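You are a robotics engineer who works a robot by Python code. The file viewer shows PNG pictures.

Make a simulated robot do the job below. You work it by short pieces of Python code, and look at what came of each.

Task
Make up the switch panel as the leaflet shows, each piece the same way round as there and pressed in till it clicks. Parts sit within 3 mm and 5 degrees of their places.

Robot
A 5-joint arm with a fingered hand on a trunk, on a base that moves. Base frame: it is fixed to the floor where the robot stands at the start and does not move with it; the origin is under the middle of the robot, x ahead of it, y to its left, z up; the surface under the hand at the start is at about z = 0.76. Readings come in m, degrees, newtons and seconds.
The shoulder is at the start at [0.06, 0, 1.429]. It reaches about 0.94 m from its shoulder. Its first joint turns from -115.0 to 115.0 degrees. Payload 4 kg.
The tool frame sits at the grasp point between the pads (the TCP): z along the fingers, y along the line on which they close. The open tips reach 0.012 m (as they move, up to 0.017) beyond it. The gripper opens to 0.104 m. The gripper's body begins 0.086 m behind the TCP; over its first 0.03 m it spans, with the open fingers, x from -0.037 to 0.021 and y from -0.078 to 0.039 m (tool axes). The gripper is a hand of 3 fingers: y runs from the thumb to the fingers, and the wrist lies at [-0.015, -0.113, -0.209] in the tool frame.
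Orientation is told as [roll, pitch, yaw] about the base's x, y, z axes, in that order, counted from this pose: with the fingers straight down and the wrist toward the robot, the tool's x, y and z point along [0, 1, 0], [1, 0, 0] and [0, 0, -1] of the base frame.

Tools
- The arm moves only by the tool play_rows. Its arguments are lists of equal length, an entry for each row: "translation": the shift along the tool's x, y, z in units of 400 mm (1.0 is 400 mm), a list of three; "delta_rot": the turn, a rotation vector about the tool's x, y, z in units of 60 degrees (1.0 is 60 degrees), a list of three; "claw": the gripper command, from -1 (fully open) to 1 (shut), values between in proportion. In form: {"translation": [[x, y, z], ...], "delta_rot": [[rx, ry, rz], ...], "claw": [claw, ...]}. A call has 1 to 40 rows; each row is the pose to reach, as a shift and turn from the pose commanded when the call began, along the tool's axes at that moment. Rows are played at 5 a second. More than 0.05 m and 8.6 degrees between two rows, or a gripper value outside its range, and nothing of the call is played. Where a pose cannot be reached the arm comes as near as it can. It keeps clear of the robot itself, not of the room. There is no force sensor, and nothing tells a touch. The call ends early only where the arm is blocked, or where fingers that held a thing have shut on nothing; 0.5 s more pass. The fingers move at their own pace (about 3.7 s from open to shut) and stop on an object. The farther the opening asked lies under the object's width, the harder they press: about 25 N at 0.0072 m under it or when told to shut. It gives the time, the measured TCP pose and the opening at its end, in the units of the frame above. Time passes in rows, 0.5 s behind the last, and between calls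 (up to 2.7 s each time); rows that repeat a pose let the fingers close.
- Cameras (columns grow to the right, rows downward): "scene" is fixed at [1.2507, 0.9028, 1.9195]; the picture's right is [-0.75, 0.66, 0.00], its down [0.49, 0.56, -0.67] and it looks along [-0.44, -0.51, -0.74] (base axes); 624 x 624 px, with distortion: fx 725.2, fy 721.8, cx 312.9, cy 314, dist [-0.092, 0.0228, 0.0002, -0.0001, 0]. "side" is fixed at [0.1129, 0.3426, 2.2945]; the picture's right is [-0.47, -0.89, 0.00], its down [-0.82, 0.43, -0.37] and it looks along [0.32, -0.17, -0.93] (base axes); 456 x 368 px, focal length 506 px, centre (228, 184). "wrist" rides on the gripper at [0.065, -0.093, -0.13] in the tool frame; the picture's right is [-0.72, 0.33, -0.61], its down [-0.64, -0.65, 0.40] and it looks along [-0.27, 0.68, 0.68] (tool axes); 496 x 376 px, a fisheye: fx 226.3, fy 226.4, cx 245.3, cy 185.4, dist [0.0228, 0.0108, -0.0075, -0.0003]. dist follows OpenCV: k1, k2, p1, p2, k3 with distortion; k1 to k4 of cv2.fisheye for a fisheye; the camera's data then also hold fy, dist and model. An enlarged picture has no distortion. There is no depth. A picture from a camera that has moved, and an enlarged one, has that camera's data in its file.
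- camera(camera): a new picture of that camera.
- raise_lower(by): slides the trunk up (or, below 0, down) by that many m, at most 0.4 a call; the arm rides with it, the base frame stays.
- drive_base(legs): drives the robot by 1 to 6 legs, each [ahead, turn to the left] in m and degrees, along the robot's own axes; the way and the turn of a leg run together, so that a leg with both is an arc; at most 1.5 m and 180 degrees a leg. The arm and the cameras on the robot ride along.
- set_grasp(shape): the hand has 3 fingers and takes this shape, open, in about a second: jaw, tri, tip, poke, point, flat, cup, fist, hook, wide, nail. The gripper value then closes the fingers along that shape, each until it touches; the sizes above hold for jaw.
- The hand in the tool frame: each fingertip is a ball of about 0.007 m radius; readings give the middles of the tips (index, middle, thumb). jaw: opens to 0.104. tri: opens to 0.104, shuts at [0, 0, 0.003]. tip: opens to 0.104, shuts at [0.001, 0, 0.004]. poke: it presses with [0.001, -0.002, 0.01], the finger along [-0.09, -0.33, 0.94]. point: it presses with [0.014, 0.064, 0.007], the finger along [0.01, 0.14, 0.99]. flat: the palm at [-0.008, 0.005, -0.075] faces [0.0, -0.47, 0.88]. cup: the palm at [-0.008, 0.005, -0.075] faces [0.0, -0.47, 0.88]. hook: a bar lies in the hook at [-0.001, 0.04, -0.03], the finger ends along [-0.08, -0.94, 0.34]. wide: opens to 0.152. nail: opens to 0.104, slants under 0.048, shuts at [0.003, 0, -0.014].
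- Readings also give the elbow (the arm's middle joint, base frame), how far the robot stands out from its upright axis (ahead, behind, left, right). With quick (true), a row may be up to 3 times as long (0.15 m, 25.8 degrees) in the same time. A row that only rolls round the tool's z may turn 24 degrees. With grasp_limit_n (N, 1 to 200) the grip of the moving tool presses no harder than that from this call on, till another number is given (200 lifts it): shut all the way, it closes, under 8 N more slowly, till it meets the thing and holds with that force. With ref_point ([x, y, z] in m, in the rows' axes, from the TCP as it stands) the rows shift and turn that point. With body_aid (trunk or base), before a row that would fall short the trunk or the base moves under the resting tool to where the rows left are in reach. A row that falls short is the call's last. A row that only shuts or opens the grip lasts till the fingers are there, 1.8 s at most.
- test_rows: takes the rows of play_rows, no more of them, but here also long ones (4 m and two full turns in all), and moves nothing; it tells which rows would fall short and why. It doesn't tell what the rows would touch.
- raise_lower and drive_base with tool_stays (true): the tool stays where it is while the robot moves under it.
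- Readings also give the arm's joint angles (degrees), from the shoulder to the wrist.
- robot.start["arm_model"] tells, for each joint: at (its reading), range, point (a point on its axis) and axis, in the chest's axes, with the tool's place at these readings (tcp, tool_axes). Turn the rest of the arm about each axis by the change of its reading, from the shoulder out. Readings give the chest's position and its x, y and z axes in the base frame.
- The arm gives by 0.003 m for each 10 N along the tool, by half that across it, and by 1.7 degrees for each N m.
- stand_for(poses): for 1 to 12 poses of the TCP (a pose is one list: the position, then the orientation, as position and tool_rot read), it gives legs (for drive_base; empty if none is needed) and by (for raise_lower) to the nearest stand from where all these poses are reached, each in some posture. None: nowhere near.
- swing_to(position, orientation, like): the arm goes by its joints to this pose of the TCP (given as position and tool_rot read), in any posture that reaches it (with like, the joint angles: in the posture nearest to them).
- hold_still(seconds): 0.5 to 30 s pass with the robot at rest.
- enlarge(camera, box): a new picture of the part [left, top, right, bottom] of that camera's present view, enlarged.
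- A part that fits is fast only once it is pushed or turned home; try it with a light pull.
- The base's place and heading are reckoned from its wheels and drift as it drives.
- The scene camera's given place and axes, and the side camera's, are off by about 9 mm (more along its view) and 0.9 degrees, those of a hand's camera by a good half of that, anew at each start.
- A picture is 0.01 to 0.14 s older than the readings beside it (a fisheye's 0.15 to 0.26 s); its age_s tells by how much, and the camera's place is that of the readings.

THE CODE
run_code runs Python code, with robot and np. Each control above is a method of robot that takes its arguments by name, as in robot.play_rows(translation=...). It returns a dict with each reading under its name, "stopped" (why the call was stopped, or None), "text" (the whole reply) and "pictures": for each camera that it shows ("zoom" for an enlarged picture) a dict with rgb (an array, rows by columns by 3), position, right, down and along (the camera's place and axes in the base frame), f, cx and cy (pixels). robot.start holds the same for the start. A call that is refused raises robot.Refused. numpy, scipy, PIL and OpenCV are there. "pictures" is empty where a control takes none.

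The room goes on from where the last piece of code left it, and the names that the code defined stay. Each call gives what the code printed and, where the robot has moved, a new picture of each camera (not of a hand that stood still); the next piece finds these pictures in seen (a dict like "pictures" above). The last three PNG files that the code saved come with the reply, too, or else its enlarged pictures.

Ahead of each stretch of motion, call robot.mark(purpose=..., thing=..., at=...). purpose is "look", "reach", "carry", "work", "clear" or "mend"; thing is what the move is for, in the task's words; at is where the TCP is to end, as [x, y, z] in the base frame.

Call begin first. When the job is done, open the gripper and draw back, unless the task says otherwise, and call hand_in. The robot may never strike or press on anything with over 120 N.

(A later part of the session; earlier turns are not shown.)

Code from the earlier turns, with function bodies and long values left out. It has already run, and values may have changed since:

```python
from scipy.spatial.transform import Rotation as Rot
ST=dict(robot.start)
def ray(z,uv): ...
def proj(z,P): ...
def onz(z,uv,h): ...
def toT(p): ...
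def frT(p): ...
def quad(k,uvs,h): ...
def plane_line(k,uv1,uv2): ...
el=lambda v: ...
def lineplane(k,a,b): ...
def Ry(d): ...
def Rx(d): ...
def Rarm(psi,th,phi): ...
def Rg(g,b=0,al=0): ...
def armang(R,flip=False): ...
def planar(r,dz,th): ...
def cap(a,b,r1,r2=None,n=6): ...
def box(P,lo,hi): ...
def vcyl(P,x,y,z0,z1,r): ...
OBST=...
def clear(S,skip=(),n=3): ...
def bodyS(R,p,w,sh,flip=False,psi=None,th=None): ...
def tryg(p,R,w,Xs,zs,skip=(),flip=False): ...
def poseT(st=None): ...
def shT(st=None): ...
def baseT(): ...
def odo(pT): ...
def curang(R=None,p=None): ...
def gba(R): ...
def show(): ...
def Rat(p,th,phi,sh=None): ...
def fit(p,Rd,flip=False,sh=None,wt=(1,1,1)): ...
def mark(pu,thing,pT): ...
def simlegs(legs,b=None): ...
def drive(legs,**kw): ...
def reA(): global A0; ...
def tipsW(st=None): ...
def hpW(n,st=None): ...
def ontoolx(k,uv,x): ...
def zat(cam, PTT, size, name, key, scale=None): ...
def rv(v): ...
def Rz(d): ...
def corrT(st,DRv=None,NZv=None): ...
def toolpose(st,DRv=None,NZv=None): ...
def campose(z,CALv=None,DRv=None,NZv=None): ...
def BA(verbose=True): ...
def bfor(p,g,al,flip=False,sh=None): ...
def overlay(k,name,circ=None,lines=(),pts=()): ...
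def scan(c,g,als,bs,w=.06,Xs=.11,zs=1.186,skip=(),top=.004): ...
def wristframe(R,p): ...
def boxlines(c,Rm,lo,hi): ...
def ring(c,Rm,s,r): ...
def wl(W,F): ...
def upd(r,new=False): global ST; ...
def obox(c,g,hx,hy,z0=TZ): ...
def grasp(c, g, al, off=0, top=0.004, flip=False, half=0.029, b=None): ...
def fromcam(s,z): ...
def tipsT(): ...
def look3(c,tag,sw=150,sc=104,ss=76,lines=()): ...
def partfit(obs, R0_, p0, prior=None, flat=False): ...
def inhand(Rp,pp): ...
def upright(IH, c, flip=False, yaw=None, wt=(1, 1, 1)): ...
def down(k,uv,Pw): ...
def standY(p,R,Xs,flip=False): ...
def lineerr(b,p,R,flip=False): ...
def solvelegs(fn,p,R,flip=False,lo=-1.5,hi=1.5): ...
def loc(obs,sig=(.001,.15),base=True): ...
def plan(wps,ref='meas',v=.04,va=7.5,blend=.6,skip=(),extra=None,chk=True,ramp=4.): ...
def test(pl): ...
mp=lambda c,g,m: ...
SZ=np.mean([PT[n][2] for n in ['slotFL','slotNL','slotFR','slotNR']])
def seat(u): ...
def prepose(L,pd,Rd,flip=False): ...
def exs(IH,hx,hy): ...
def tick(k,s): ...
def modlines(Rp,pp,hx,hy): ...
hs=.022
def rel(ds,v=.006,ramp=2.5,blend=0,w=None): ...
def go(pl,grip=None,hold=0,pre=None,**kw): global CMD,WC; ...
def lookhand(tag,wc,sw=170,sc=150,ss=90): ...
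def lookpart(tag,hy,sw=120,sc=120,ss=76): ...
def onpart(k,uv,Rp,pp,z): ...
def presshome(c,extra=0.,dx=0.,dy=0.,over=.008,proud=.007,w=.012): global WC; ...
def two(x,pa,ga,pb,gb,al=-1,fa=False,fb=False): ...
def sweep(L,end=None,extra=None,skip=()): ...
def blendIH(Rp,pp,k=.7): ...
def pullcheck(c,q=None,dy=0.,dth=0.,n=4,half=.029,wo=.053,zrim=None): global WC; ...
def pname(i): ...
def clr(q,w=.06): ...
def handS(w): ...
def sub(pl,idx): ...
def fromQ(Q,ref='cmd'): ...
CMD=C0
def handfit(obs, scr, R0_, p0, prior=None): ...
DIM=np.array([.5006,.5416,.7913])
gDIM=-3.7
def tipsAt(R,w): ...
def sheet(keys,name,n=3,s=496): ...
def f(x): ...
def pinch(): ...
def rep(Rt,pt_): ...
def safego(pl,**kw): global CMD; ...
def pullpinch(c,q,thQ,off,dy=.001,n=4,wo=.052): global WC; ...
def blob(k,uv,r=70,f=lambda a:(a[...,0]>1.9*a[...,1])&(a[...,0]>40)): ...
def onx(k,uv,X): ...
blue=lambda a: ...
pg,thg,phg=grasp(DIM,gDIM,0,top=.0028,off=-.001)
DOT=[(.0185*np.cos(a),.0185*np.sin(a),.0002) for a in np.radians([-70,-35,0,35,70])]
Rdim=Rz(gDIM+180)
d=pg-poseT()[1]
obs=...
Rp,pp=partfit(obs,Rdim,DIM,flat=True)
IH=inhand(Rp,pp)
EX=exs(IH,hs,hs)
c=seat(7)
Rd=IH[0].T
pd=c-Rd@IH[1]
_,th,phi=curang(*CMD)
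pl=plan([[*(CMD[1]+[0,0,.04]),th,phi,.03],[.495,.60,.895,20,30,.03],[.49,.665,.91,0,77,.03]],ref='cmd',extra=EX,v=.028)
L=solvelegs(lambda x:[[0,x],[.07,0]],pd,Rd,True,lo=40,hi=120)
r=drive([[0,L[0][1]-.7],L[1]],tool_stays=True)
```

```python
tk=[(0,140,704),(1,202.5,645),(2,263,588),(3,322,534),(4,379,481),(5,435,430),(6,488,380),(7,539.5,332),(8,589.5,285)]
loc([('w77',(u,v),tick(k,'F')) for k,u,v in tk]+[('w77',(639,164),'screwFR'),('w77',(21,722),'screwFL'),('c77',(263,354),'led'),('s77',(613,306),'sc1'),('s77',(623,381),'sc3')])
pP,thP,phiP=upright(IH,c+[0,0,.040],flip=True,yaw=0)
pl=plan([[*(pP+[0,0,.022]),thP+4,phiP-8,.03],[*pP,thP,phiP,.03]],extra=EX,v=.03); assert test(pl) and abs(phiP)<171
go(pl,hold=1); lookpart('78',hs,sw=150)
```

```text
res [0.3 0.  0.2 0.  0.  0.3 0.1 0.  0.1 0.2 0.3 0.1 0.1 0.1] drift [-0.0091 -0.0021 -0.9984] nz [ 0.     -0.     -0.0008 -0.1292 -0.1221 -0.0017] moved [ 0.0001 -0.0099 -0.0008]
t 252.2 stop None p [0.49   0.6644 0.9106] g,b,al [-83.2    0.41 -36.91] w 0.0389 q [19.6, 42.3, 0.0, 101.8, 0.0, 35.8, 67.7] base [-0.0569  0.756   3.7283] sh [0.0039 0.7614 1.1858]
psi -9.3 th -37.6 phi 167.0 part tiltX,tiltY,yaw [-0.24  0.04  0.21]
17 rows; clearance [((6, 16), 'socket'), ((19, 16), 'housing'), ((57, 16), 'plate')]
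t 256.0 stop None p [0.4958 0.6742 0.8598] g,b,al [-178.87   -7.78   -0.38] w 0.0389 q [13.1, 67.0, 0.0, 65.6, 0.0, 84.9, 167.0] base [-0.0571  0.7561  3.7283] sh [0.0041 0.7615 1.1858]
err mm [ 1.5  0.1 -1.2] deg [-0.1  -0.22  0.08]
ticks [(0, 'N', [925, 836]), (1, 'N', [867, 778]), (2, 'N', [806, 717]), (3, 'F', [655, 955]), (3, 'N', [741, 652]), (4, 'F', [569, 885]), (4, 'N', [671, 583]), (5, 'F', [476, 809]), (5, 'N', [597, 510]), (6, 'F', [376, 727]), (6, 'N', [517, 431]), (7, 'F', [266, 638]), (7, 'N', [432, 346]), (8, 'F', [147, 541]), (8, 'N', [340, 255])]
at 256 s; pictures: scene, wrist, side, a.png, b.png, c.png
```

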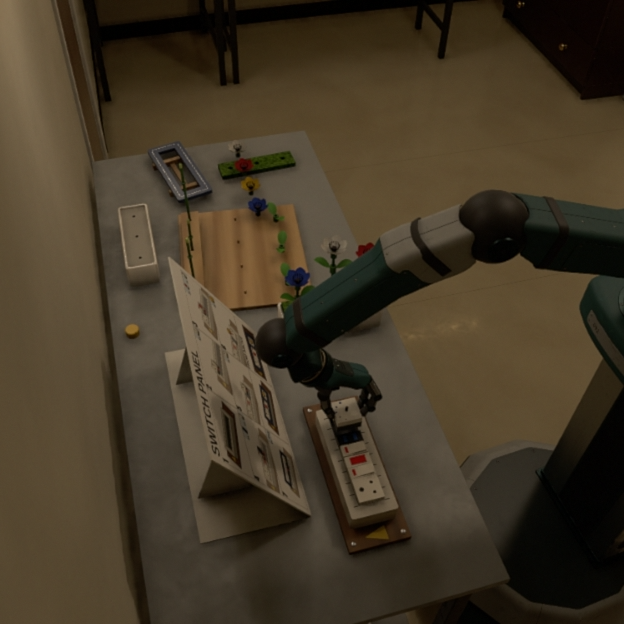

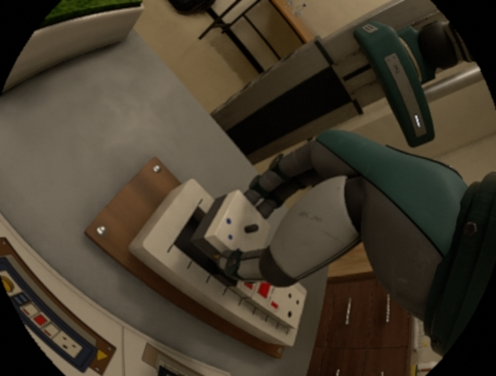

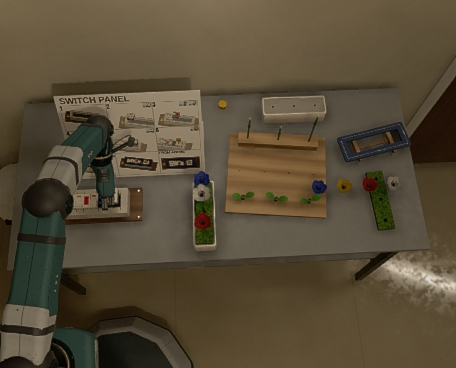

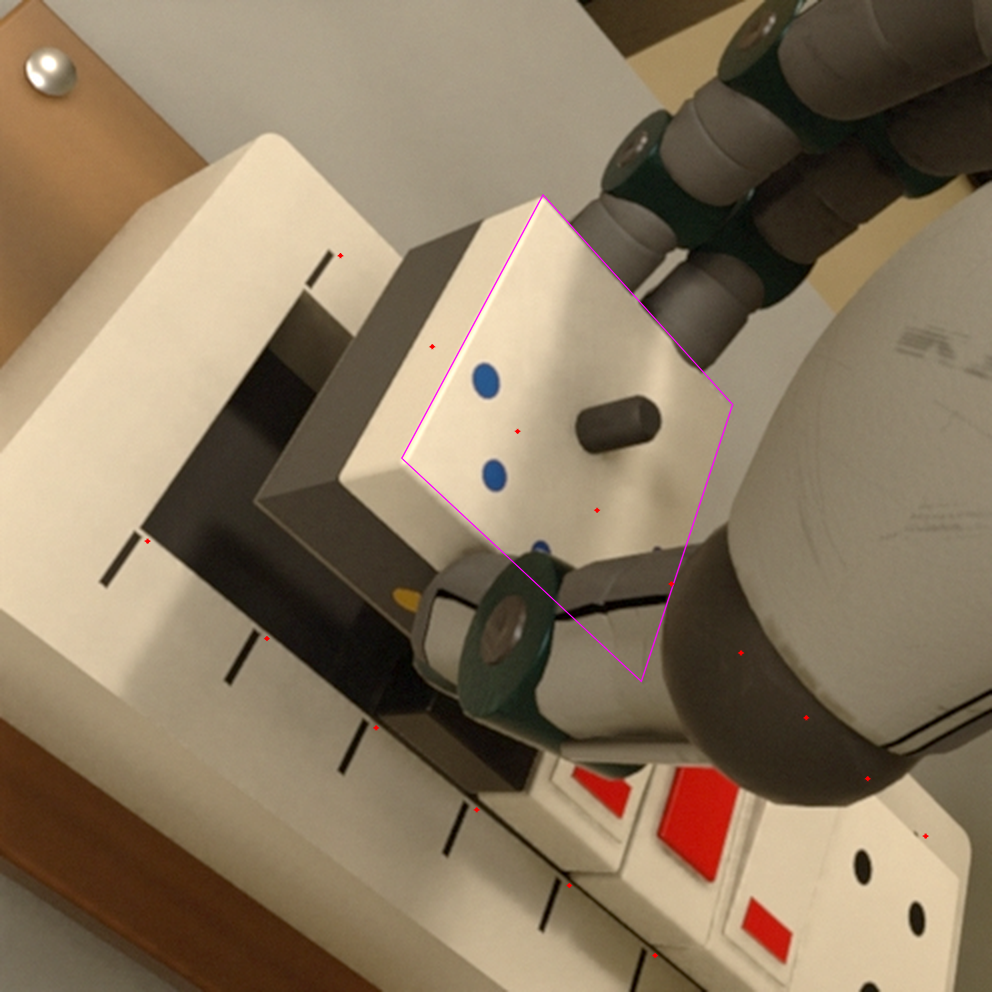

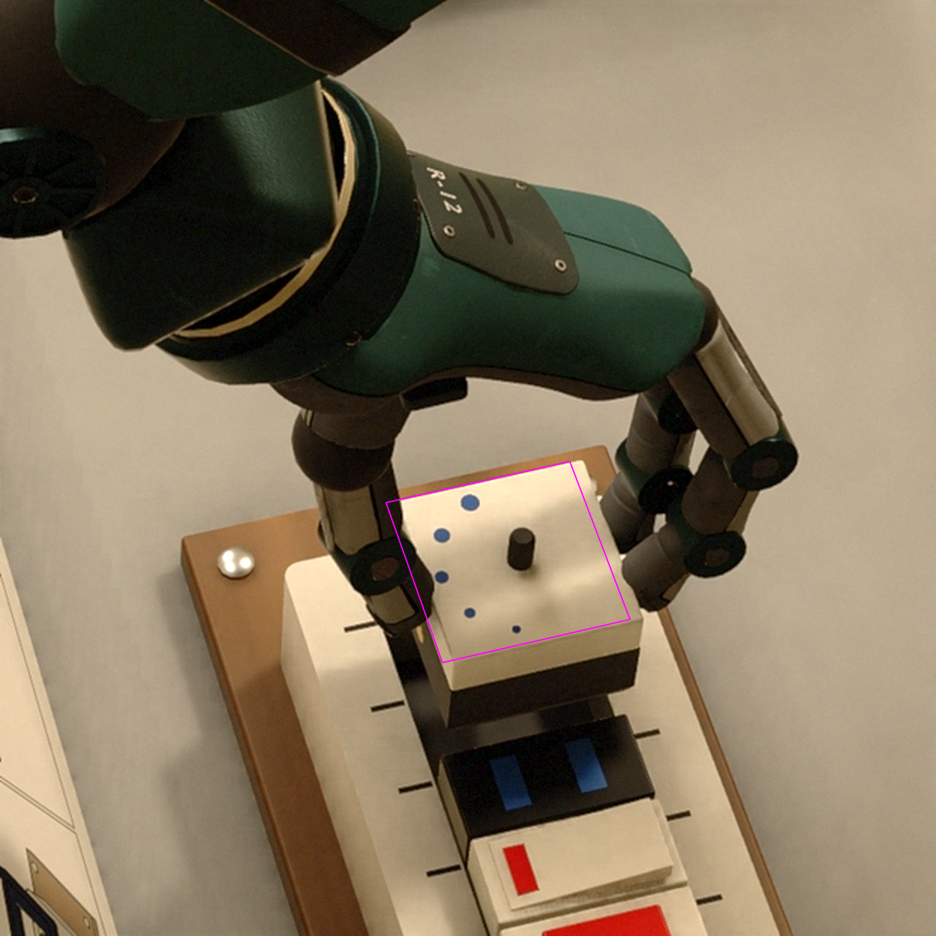

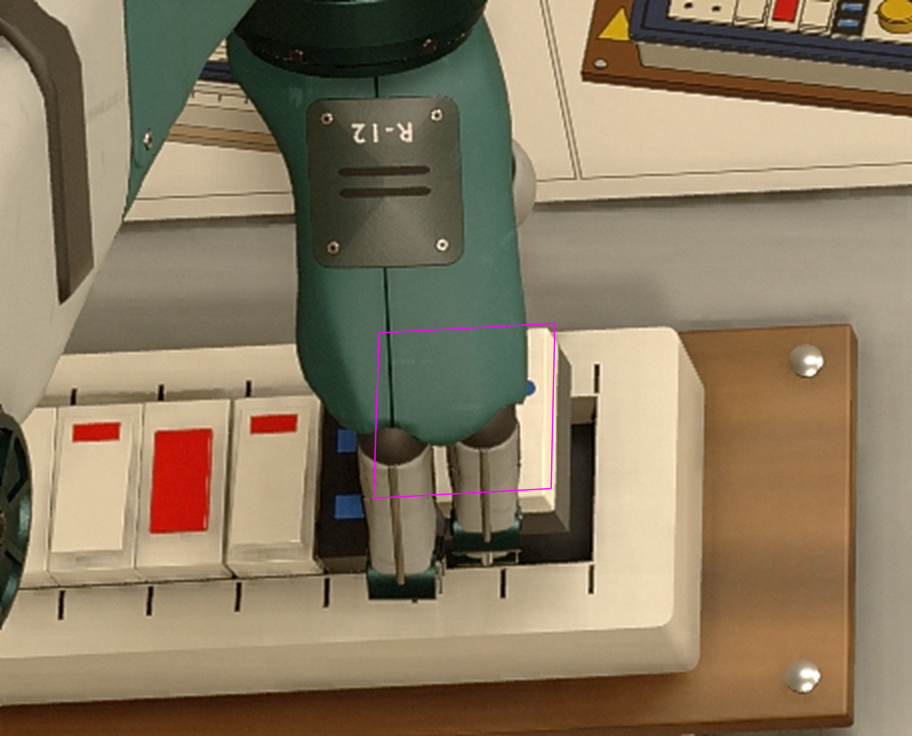

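```python
tk=[(8,'N',319.5,269),(8,'F',120.5,559),(7,'F',242.5,657.5),(6,'F',353.5,747),(5,'F',456,829),(4,'F',550,905.5)]
loc([('w78',(u,v),tick(k,s)) for k,s,u,v in tk]+[('w78',(51,72),'screwNR'),('c78',(521,186),'sc1'),('c78',(561,265),'sc3'),('c78',(449,231),'sc4'),('s78',(442,245),'sc1'),('s78',(436,115),'sc2'),('s78',(333,247),'sc3'),('s78',(327,118),'sc4')],sig=(.002,.3),base=False)
R,p=poseT(); Rp,pp=R@IH[0],p+R@IH[1]; print('pred',pp-c,Rot.from_matrix(Rp).as_euler('zyx',degrees=True)[::-1])
obs=[('w78',(486,380.5),DOT[0]),('w78',(494.5,475.5),DOT[1]),('w78',(543,195),(-hs,-hs,0)),('w78',(733,405),(-hs,hs,0)),('w78',(338,478),(hs,-hs,-.012)),('w78',(255,501),(hs,-hs,-.0285)),('w78',(409,250),(-hs,-hs,-.0285)),
('c78',(470,502.5),DOT[0]),('c78',(441.5,535.5),DOT[1]),('c78',(441.5,577),DOT[2]),('c78',(470,613),DOT[3]),('c78',(516,629),DOT[4]),('c78',(449,727),(hs,hs,-.0285)),('c78',(635,685),(-hs,hs,-.0285)),('s78',(568,531),(-hs,-hs,-.0285)),('s78',(556,511),(-hs,-hs,-.012))]
Rp2,pp2=partfit(obs,Rp,pp); print(pp2-c,'bottom',pp2+Rp2@[0,0,-.03]-c); print('tips',np.round((tipsT()-pp2)@Rp2*1000,1))
print('slot corners',[np.round((toT(onz('w78',uv,SZ))-c)*1000,1) for uv in((141,527),(305,291),(378,713))],[np.round((toT(onz('s78',uv,SZ))-c)*1000,1) for uv in((593,561),(596,396))])
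print('usb top',[np.round((toT(onz('c78',uv,c[2]+.0004))-c)*1000,1) for uv in((441,756),(626,715))])
```

```text
res [0.1 0.  0.1 0.1 0.  0.1 0.1 0.2 0.4 0.4 0.2 0.1 0.4 0.2] drift [-0.0091 -0.0021 -0.9984] nz [-0.0025  0.0023  0.0009 -0.1348  0.1673  0.1694] moved [-0.0032  0.001   0.0017]
t 256.0 stop None p [0.4926 0.6753 0.8614] g,b,al [-178.7    -7.66   -0.12] w 0.0389 q [13.1, 67.0, 0.0, 65.6, 0.0, 84.9, 167.0] base [-0.0571  0.7561  3.7283] sh [0.0041 0.7615 1.1858]
pred [-0.0017  0.0012  0.0405] [-0.4649  0.0778  0.4657]
part p [0.4928 0.6765 0.8621] tiltX,tiltY,yaw [-1.22  0.26  0.71] res mm [0.2 0.2 0.4 0.5 0.2 0.3 0.3 0.3 0.3 0.2 0.2 0.3 0.4 0.4 0.3 0.5]
[-0.0012  0.0015  0.0405] bottom [-0.0013  0.0008  0.0105]
tips [[-27.3  -6.9  -5.1]
 [-26.8  10.6  -3. ]
 [ 26.8  -0.3  -3.6]]
slot corners [array([ 22.5, -22.6, -12. ]), array([-22.7, -22.4, -12. ]), array([ 21.5,  23.9, -12. ])] [array([-22.5, -22.8, -12. ]), array([ 22.7, -22.5, -12. ])]
usb top [array([22.1, 23.2,  0.4]), array([-22.1,  23.6,   0.4])]
at 256 s; pictures: none, as the robot has not moved
```

```python
IH=blendIH(Rp2,pp2,.7)
go(rel([[.0013,-.0008,-.007],[.0013,-.0007,-.0185]],v=.008,blend=.3),hold=1); lookpart('79',hs,sw=150)
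```

```text
t 257.3 stop None p [0.4923 0.6736 0.8426] g,b,al [-178.76   -7.74   -0.02] w 0.0389 q [13.3, 69.6, 0.0, 64.0, 0.0, 84.1, 166.8] base [-0.0571  0.7561  3.7283] sh [0.0041 0.7615 1.1858]
err mm [-3.3  0.2  0.2] deg [-0.15  0.14  0.27]
ticks [(1, 'N', [940, 794]), (2, 'N', [878, 731]), (3, 'F', [734, 988]), (3, 'N', [811, 663]), (4, 'F', [646, 914]), (4, 'N', [740, 590]), (5, 'F', [550, 834]), (5, 'N', [664, 512]), (6, 'F', [445, 747]), (6, 'N', [582, 429]), (7, 'F', [330, 651]), (7, 'N', [494, 339]), (8, 'F', [204, 547]), (8, 'N', [398, 241])]
at 257 s; pictures: scene, wrist, side, a.png, b.png, c.png
```

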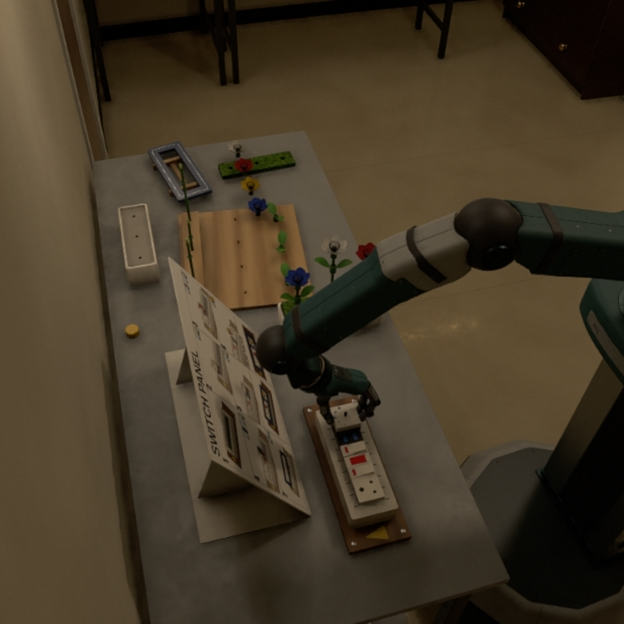

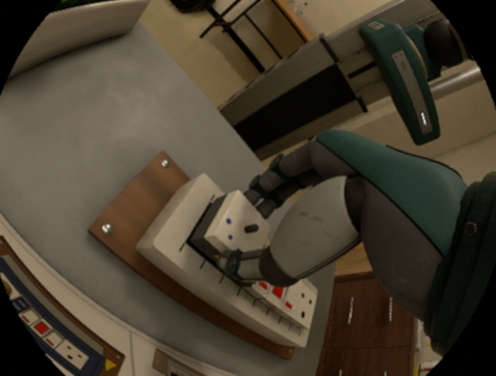

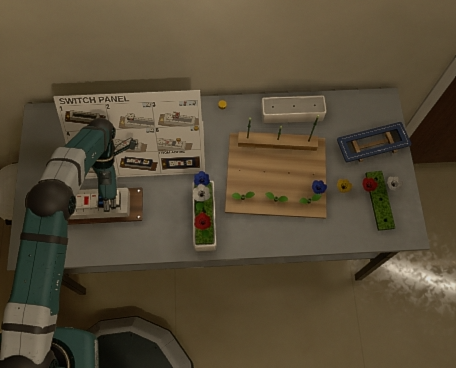

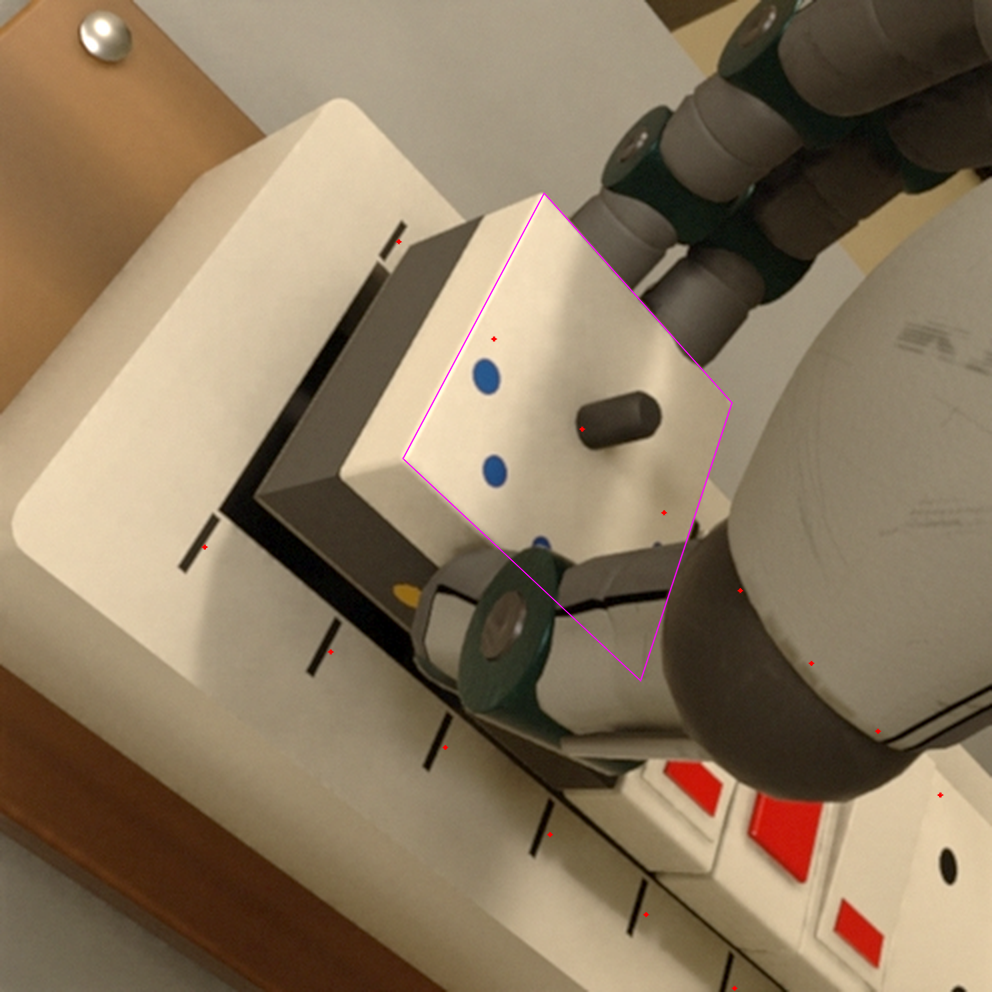

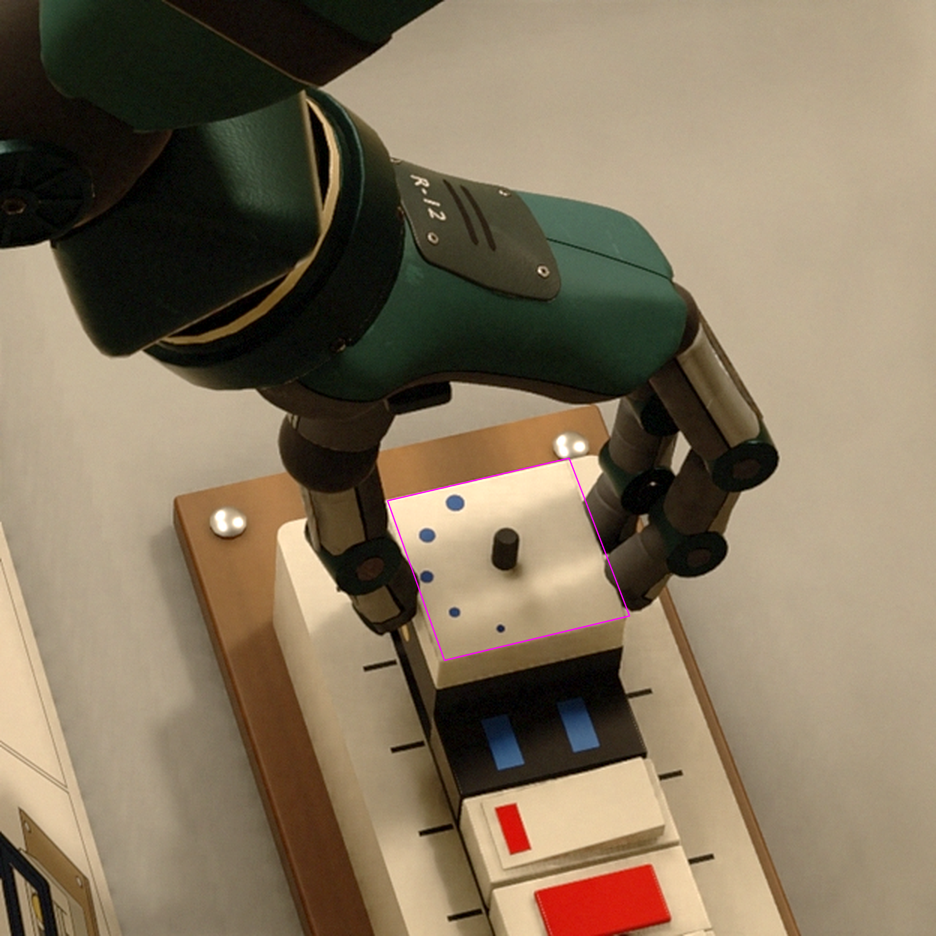

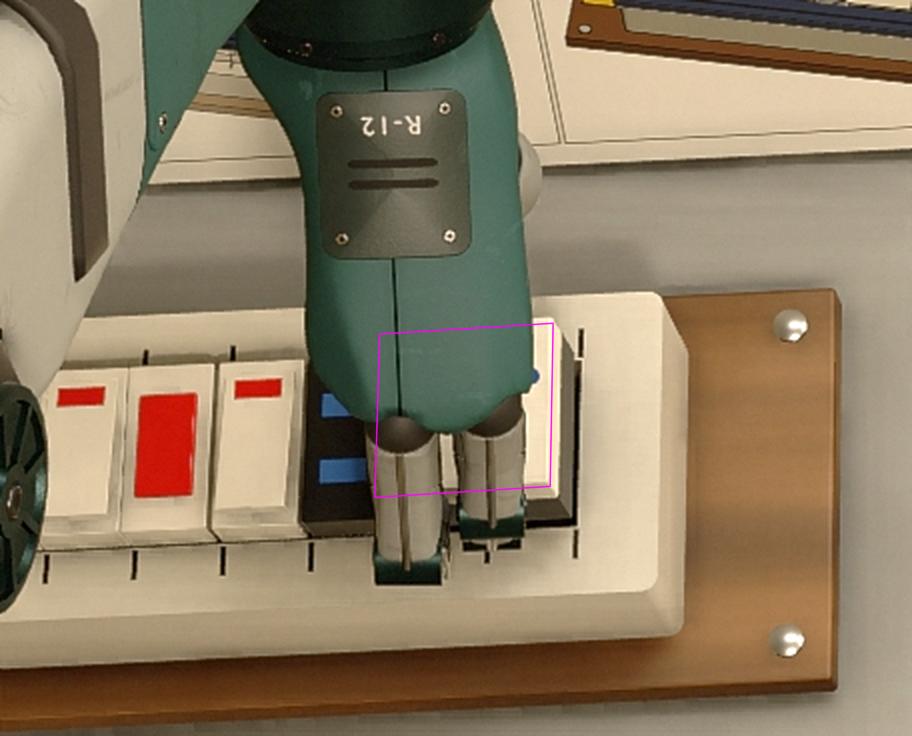

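```python
tk=[(8,'N',393,241),(8,'F',199,543),(7,'F',324,648),(6,'F',438,742),(5,'F',542,828.5),(4,'F',637.5,908)]
loc([('w79',(u,v),tick(k,s)) for k,s,u,v in tk]+[('w79',(106,37),'screwNR'),('c79',(505,192),'sc1'),('c79',(544,271),'sc3'),('c79',(433,237),'sc4'),('s79',(450,236),'sc1'),('s79',(445,108),'sc2'),('s79',(342,239),'sc3'),('s79',(336,111),'sc4')],sig=(.002,.3),base=False)
R,p=poseT(); Rp,pp=R@IH[0],p+R@IH[1]; print('pred',pp-c,Rot.from_matrix(Rp).as_euler('zyx',degrees=True)[::-1])
obs=[('w79',(486.5,376),DOT[0]),('w79',(495,471),DOT[1]),('w79',(543,191),(-hs,-hs,0)),('w79',(733,400),(-hs,hs,0)),('w79',(338,474),(hs,-hs,-.012)),('w79',(255,497),(hs,-hs,-.0285)),('w79',(410,246),(-hs,-hs,-.0285)),
('c79',(455.5,502.5),DOT[0]),('c79',(427,535.5),DOT[1]),('c79',(427,576.5),DOT[2]),('c79',(454.5,612),DOT[3]),('c79',(500.5,628.5),DOT[4]),('s79',(571,518),(-hs,-hs,-.0285)),('s79',(559,497),(-hs,-hs,-.012))]
Rp2,pp2=partfit(obs,Rp,pp); print(pp2-c,'bottom',pp2+Rp2@[0,0,-.03]-c)
```

```text
res [0.2 0.  0.1 0.1 0.2 0.3 0.5 0.3 0.6 0.4 0.4 0.3 0.2 0.2] drift [-0.0091 -0.0021 -0.9984] nz [-0.0019  0.0025  0.0019 -0.0796  0.1476  0.196 ] moved [0.0004 0.0004 0.0011]
t 257.3 stop None p [0.4927 0.674  0.8437] g,b,al [-178.73   -7.8    -0.02] w 0.0389 q [13.3, 69.6, 0.0, 64.0, 0.0, 84.1, 166.8] base [-0.0571  0.7561  3.7283] sh [0.0041 0.7615 1.1858]
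pred [-0.0012  0.0001  0.0227] [-0.8548  0.3148  0.6098]
part p [0.4931 0.6752 0.8443] tiltX,tiltY,yaw [-1.18  1.09  1.  ] res mm [0.5 0.5 0.4 0.4 0.4 0.4 0.2 0.4 0.3 0.2 0.4 0.6 0.2 0.4]
[-0.0009  0.0002  0.0228] bottom [-0.0015 -0.0004 -0.0072]
at 257 s; pictures: none, as the robot has not moved
```

```python
go(rel([[.0005,.0003,-.003],[.0005,.0003,-.0125]],v=.004,blend=.2,ramp=2))
R,p=poseT(); pp=p+R@IH[1]; print(pp-c)
if (pp-c)[2]<.0125:
    mark('work','dimmer',c)
    go(rel([[0,0,-.0175]],v=.0035,ramp=2),hold=1,grasp_limit_n=25); print(ST['fingertips'],np.round((tipsT()-c)*1000,1))
look3(c,'80',sw=150,sc=100,ss=76)
```

```text
t 258.7 stop None p [0.4937 0.6739 0.8341] g,b,al [-178.7    -7.76   -0.09] w 0.0396 q [13.2, 71.1, 0.0, 62.9, 0.0, 83.6, 166.9] base [-0.0571  0.7561  3.7283] sh [0.0036 0.7615 1.1859]
err mm [-2.4  0.2  4.2] deg [-0.13  0.07  0.28]
[-0.0003  0.      0.0132]
at 259 s; pictures: scene, wrist, side, a.png, b.png, c.png
```

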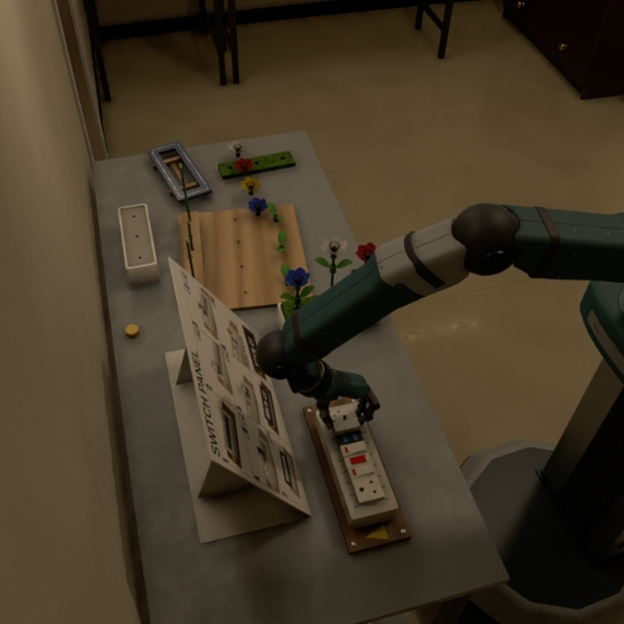

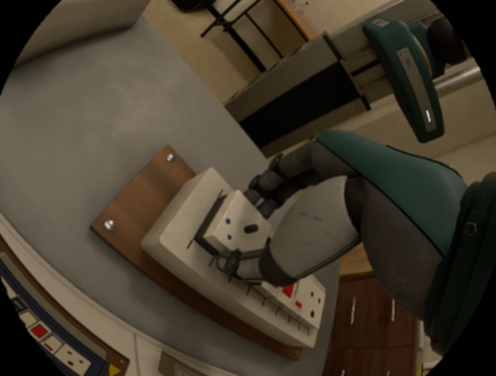

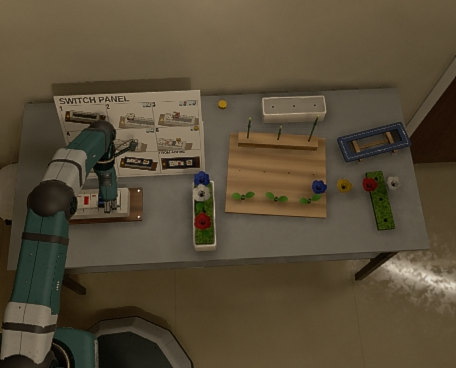

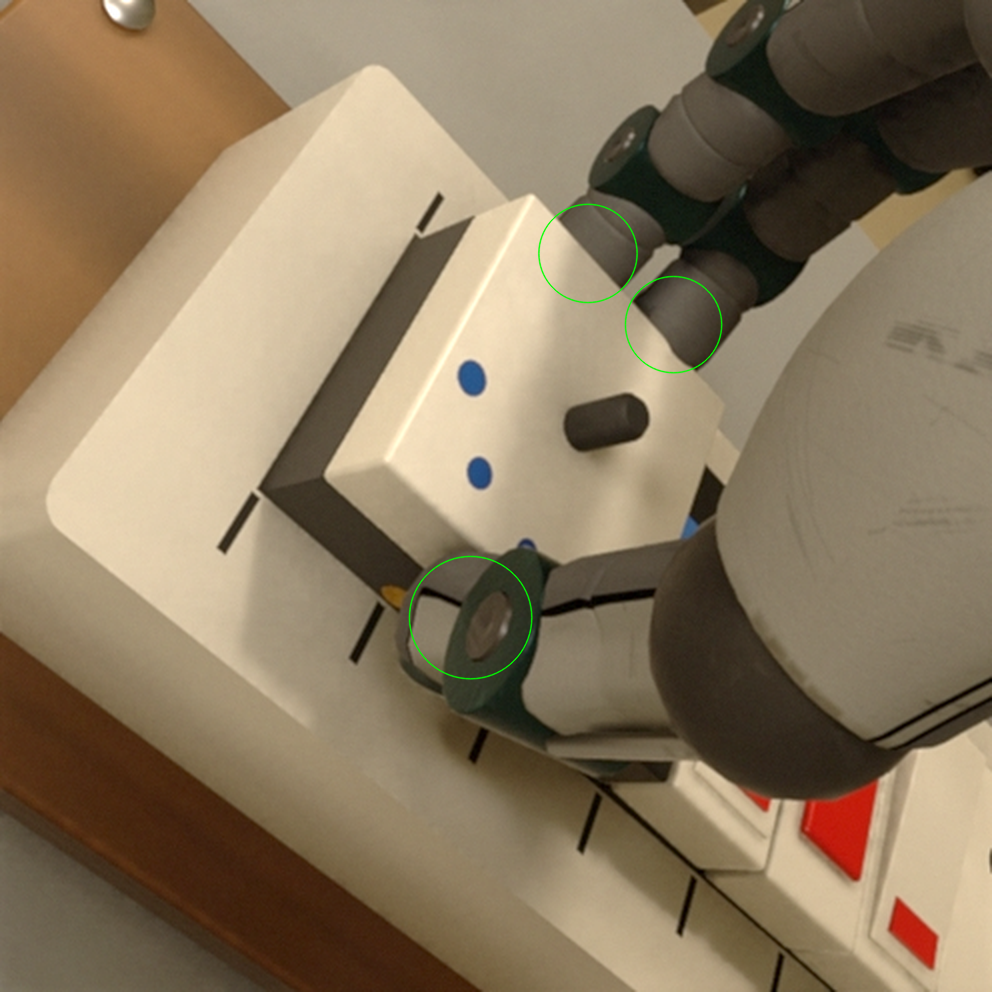

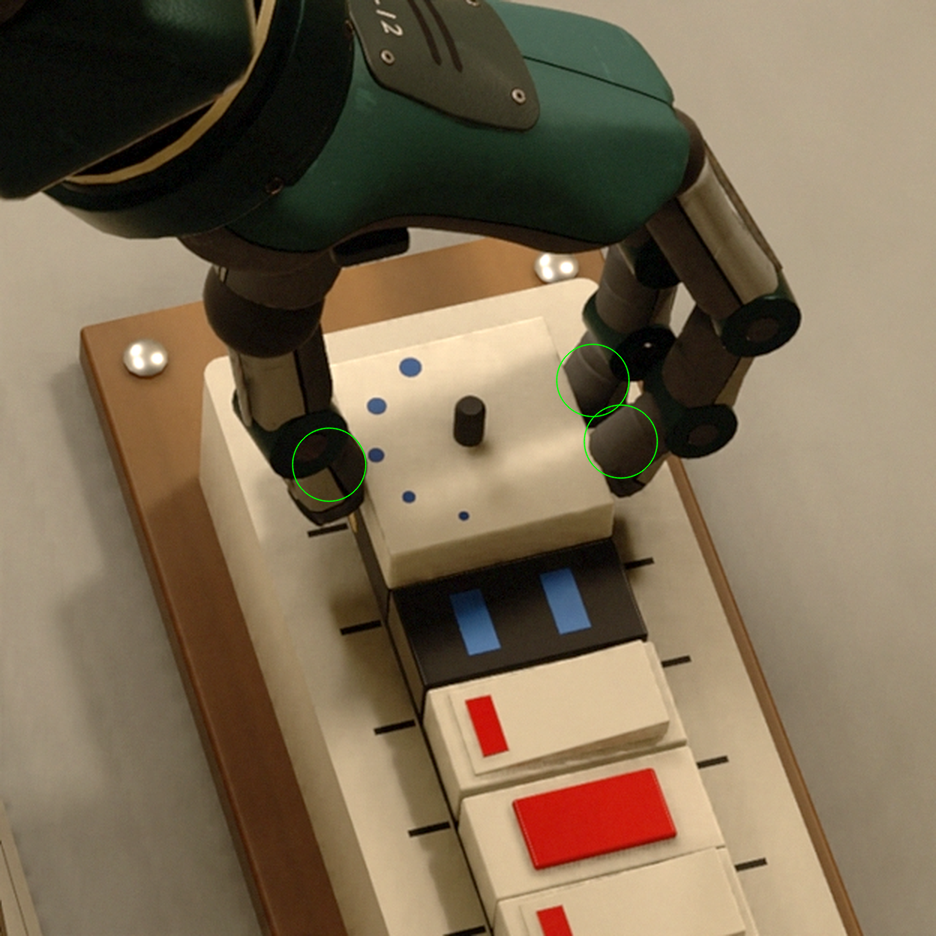

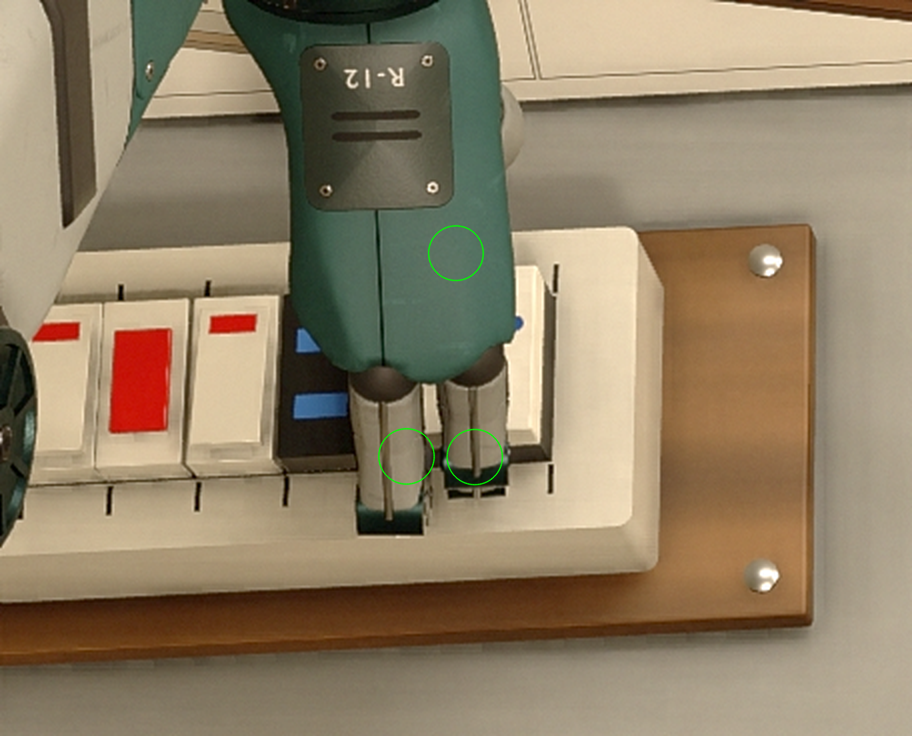

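```python
mark('work','dimmer',c)
go(rel([[0,0,-.0175]],v=.0035,ramp=2),hold=1,grasp_limit_n=25); print(ST['fingertips'],np.round((tipsT()-c)*1000,1))
look3(c,'81',sw=150,sc=100,ss=76)
```

```text
t 260.6 stop None p [0.494  0.6753 0.8245] g,b,al [-178.89   -7.53    0.62] w 0.0369 q [12.9, 73.2, 0.0, 60.6, 0.0, 84.4, 167.6] base [-0.0571  0.7561  3.7283] sh [0.0014 0.7598 1.1864]
err mm [-2.1  1.6 12.1] deg [-0.36  0.78  0.09]
[[0.0062, 0.0266, 0.0046], [-0.0108, 0.0269, 0.0024], [-0.0001, -0.0273, 0.0033]] [[-26.5  -5.8  -2.2]
 [-27.1  10.8   2.3]
 [ 27.3   1.3  -0.6]]
at 261 s; pictures: scene, wrist, side, a.png, b.png, c.png
```

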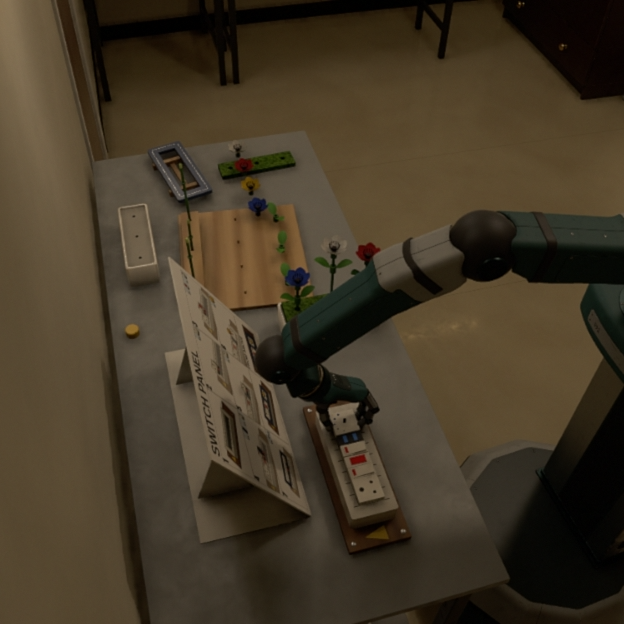

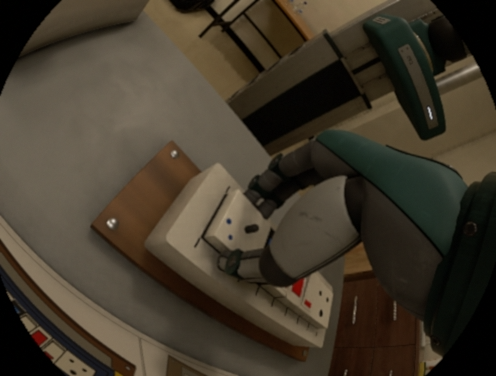

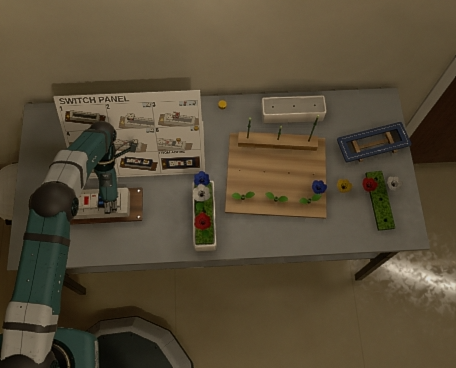

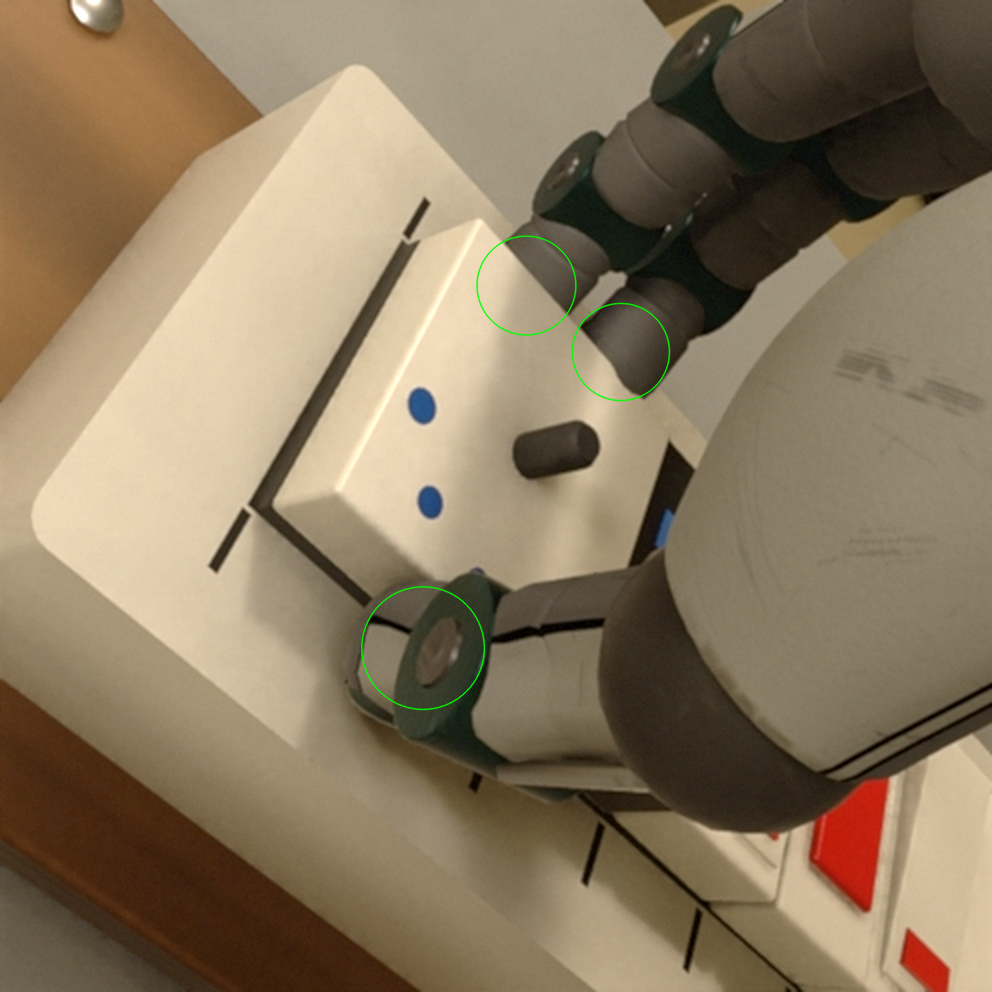

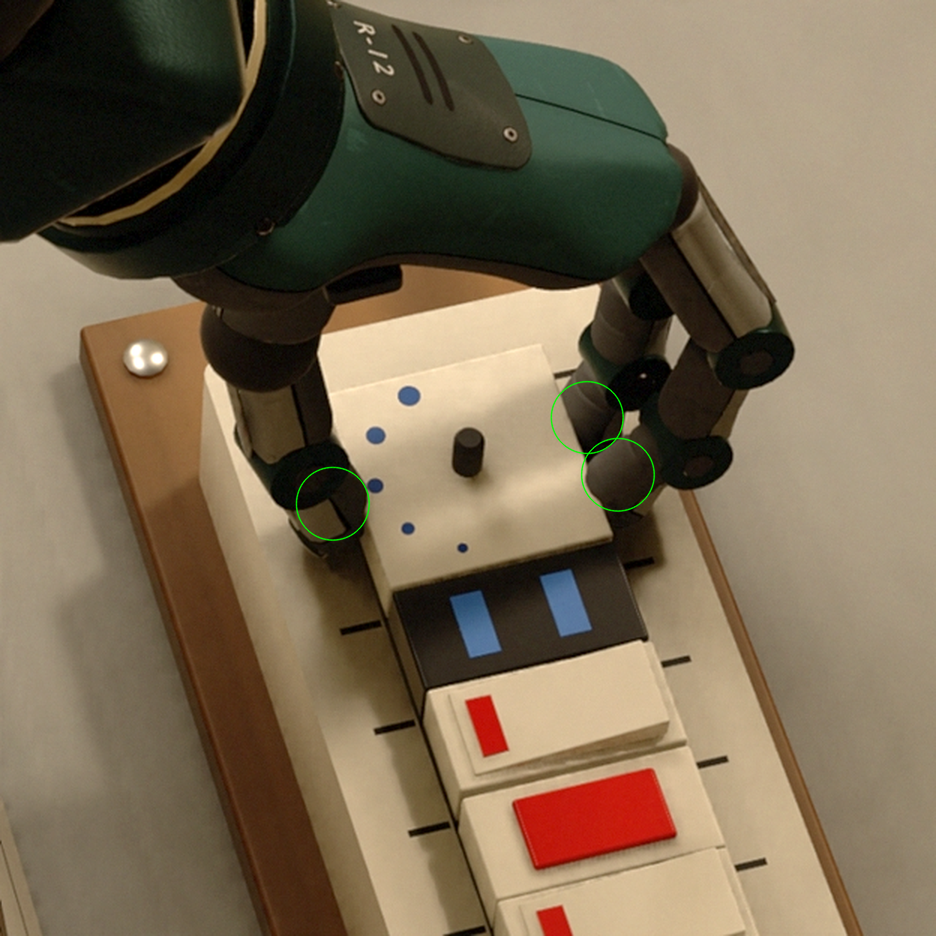

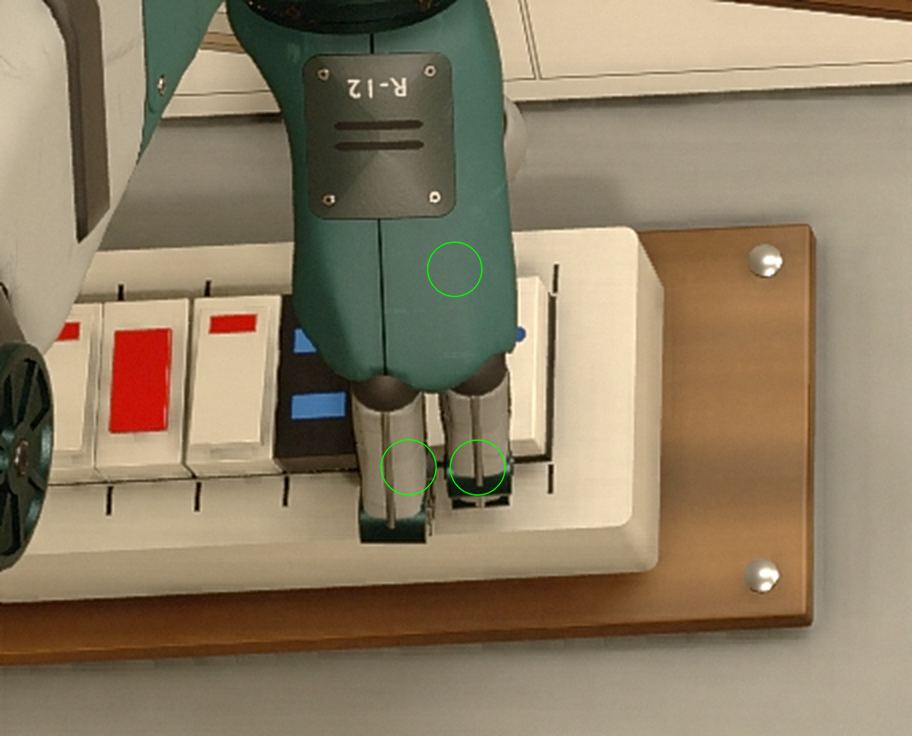

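```python
tk=[(8,'N',417,219),(8,'F',229,541),(5,'F',594,854),(4,'F',693,939.5)]
loc([('w81',(u,v),tick(k,s)) for k,s,u,v in tk]+[('c81',(465,39),'sc1'),('c81',(510,134),'sc3'),('c81',(378,96),'sc4'),('s81',(435,197),'sc1'),('s81',(430,71),'sc2'),('s81',(329,200),'sc3'),('s81',(323,74),'sc4')],sig=(.002,.3),base=False)
R,p=poseT(); Rp,pp=R@IH[0],p+R@IH[1]; print('pred',pp-c,Rot.from_matrix(Rp).as_euler('zyx',degrees=True)[::-1])
obs=[('w81',(422,405.5),DOT[0]),('w81',(430,502),DOT[1]),('w81',(480,218),(-hs,-hs,0)),('w81',(271,505),(hs,-hs,-.012)),
('c81',(409,396),DOT[0]),('c81',(375.5,435.5),DOT[1]),('c81',(375,485.5),DOT[2]),('c81',(408,528.5),DOT[3]),('c81',(462.5,548),DOT[4]),('s81',(546,455),(-hs,-hs,-.012))]
Rp2,pp2=partfit(obs,Rp,pp); print(pp2-c,'bottom',pp2+Rp2@[0,0,-.03]-c); print(np.round((tipsT()-c)*1000,1))
for k in('c80','c81'): print([np.round((toT(onz(k,blob(k,uv,f=blue),c[2]+.0005))-seat(5.5))*1000,2) for uv in((475,623),(565,602))],np.round((toT(onz(k,blob(k,(487,726)),c[2]+.002))-seat(4.5))*1000,2))
```

```text
res [0.1 0.1 0.1 0.1 0.1 0.2 0.3 0.2 0.1 0.1 0.1] drift [-0.0091 -0.0021 -0.9984] nz [-0.0024  0.0022  0.0001 -0.3516 -0.0111  0.0473] moved [-0.0003 -0.0004 -0.0018]
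t 260.6 stop None p [0.4937 0.6749 0.8227] g,b,al [-179.04   -7.35    0.37] w 0.0369 q [12.9, 73.2, 0.0, 60.6, 0.0, 84.4, 167.6] base [-0.0571  0.7561  3.7283] sh [0.0014 0.7598 1.1864]
pred [-0.0002  0.001   0.0018] [-1.3137  0.6947  0.3154]
part p [0.4941 0.6759 0.8234] tiltX,tiltY,yaw [-2.68  0.56  0.5 ] res mm [0.2 0.2 0.2 0.1 0.2 0.2 0.1 0.1 0.1 0.2]
[0.0002 0.0009 0.0018] bottom [-0.0001 -0.0005 -0.0281]
[[-26.8  -6.1  -4. ]
 [-27.4  10.4   0.3]
 [ 27.    0.8  -2.3]]
[array([8.9 , 0.95, 0.5 ]), array([-9.08,  0.46,  0.5 ])] [13.65  0.59  2.  ]
[array([8.91, 0.81, 0.5 ]), array([-9.07,  0.69,  0.5 ])] [13.65  0.59  2.  ]
at 261 s; pictures: none, as the robot has not moved
```

```python
off=np.array([-.0024,.0004,.0012]); _,th,phi=curang(*CMD); w=.018
tp=tipsAt(CMD[0],w); m=((tp[0]+tp[1])/2+tp[2])/2; low=((tp[0,2]-.0075)+(tp[2,2]-.0085))/2; print(np.round(tp*1000,1))
qD=np.array([c[0]-m[0],c[1]-.002-m[1],c[2]-low])-off; p0=CMD[1]; print(qD-p0)
Q=[[*(p0+[0,0,.005]),th,phi,.03],[*(p0+[0,0,.009]),th,phi,.036],[*(p0+[0,0,.009]),th,phi,.051],[*(p0+[0,0,.017]),th,phi,.051],[*(qD+[0,.001,.003]),th,phi,.051],[*(qD+[0,0,.007]),th,phi,.05],[*(qD+[0,0,.007]),th,phi,w]]+[[*(qD+[0,y,z]),th,phi,w] for y,z in((0,.003),(0,-.001),(-.0003,-.005),(-.0006,-.008),(-.0008,-.0095),(-.0008,-.0095))]
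go(fromQ(Q)); print(ST['fingertips'],np.round((tipsT()-c)*1000,1))
look3(c,'82',sw=150,sc=100,ss=76)
```

```text
[[-15.9  -6.1  -4.4]
 [-16.2  10.7  -2.6]
 [ 16.5   0.7  -2.9]]
[ 0.     -0.0026  0.0196]
t 265.0 stop None p [0.4933 0.6713 0.8333] g,b,al [-179.01   -7.5    -0.34] w 0.0187 q [13.5, 71.1, 0.0, 62.6, 0.0, 83.8, 167.0] base [-0.0571  0.7561  3.7283] sh [0.0006 0.7597 1.1855]
err mm [-2.9  1.  10.8] deg [-0.29 -0.19  0.22]
[[0.0054, 0.0113, 0.0023], [-0.0103, 0.0164, 0.003], [-0.0003, -0.015, 0.0023]] [[-11.9  -9.    8.7]
 [-17.3   6.6  10. ]
 [ 14.3  -2.9   9.6]]
at 265 s; pictures: scene, wrist, side, a.png, b.png, c.png
```

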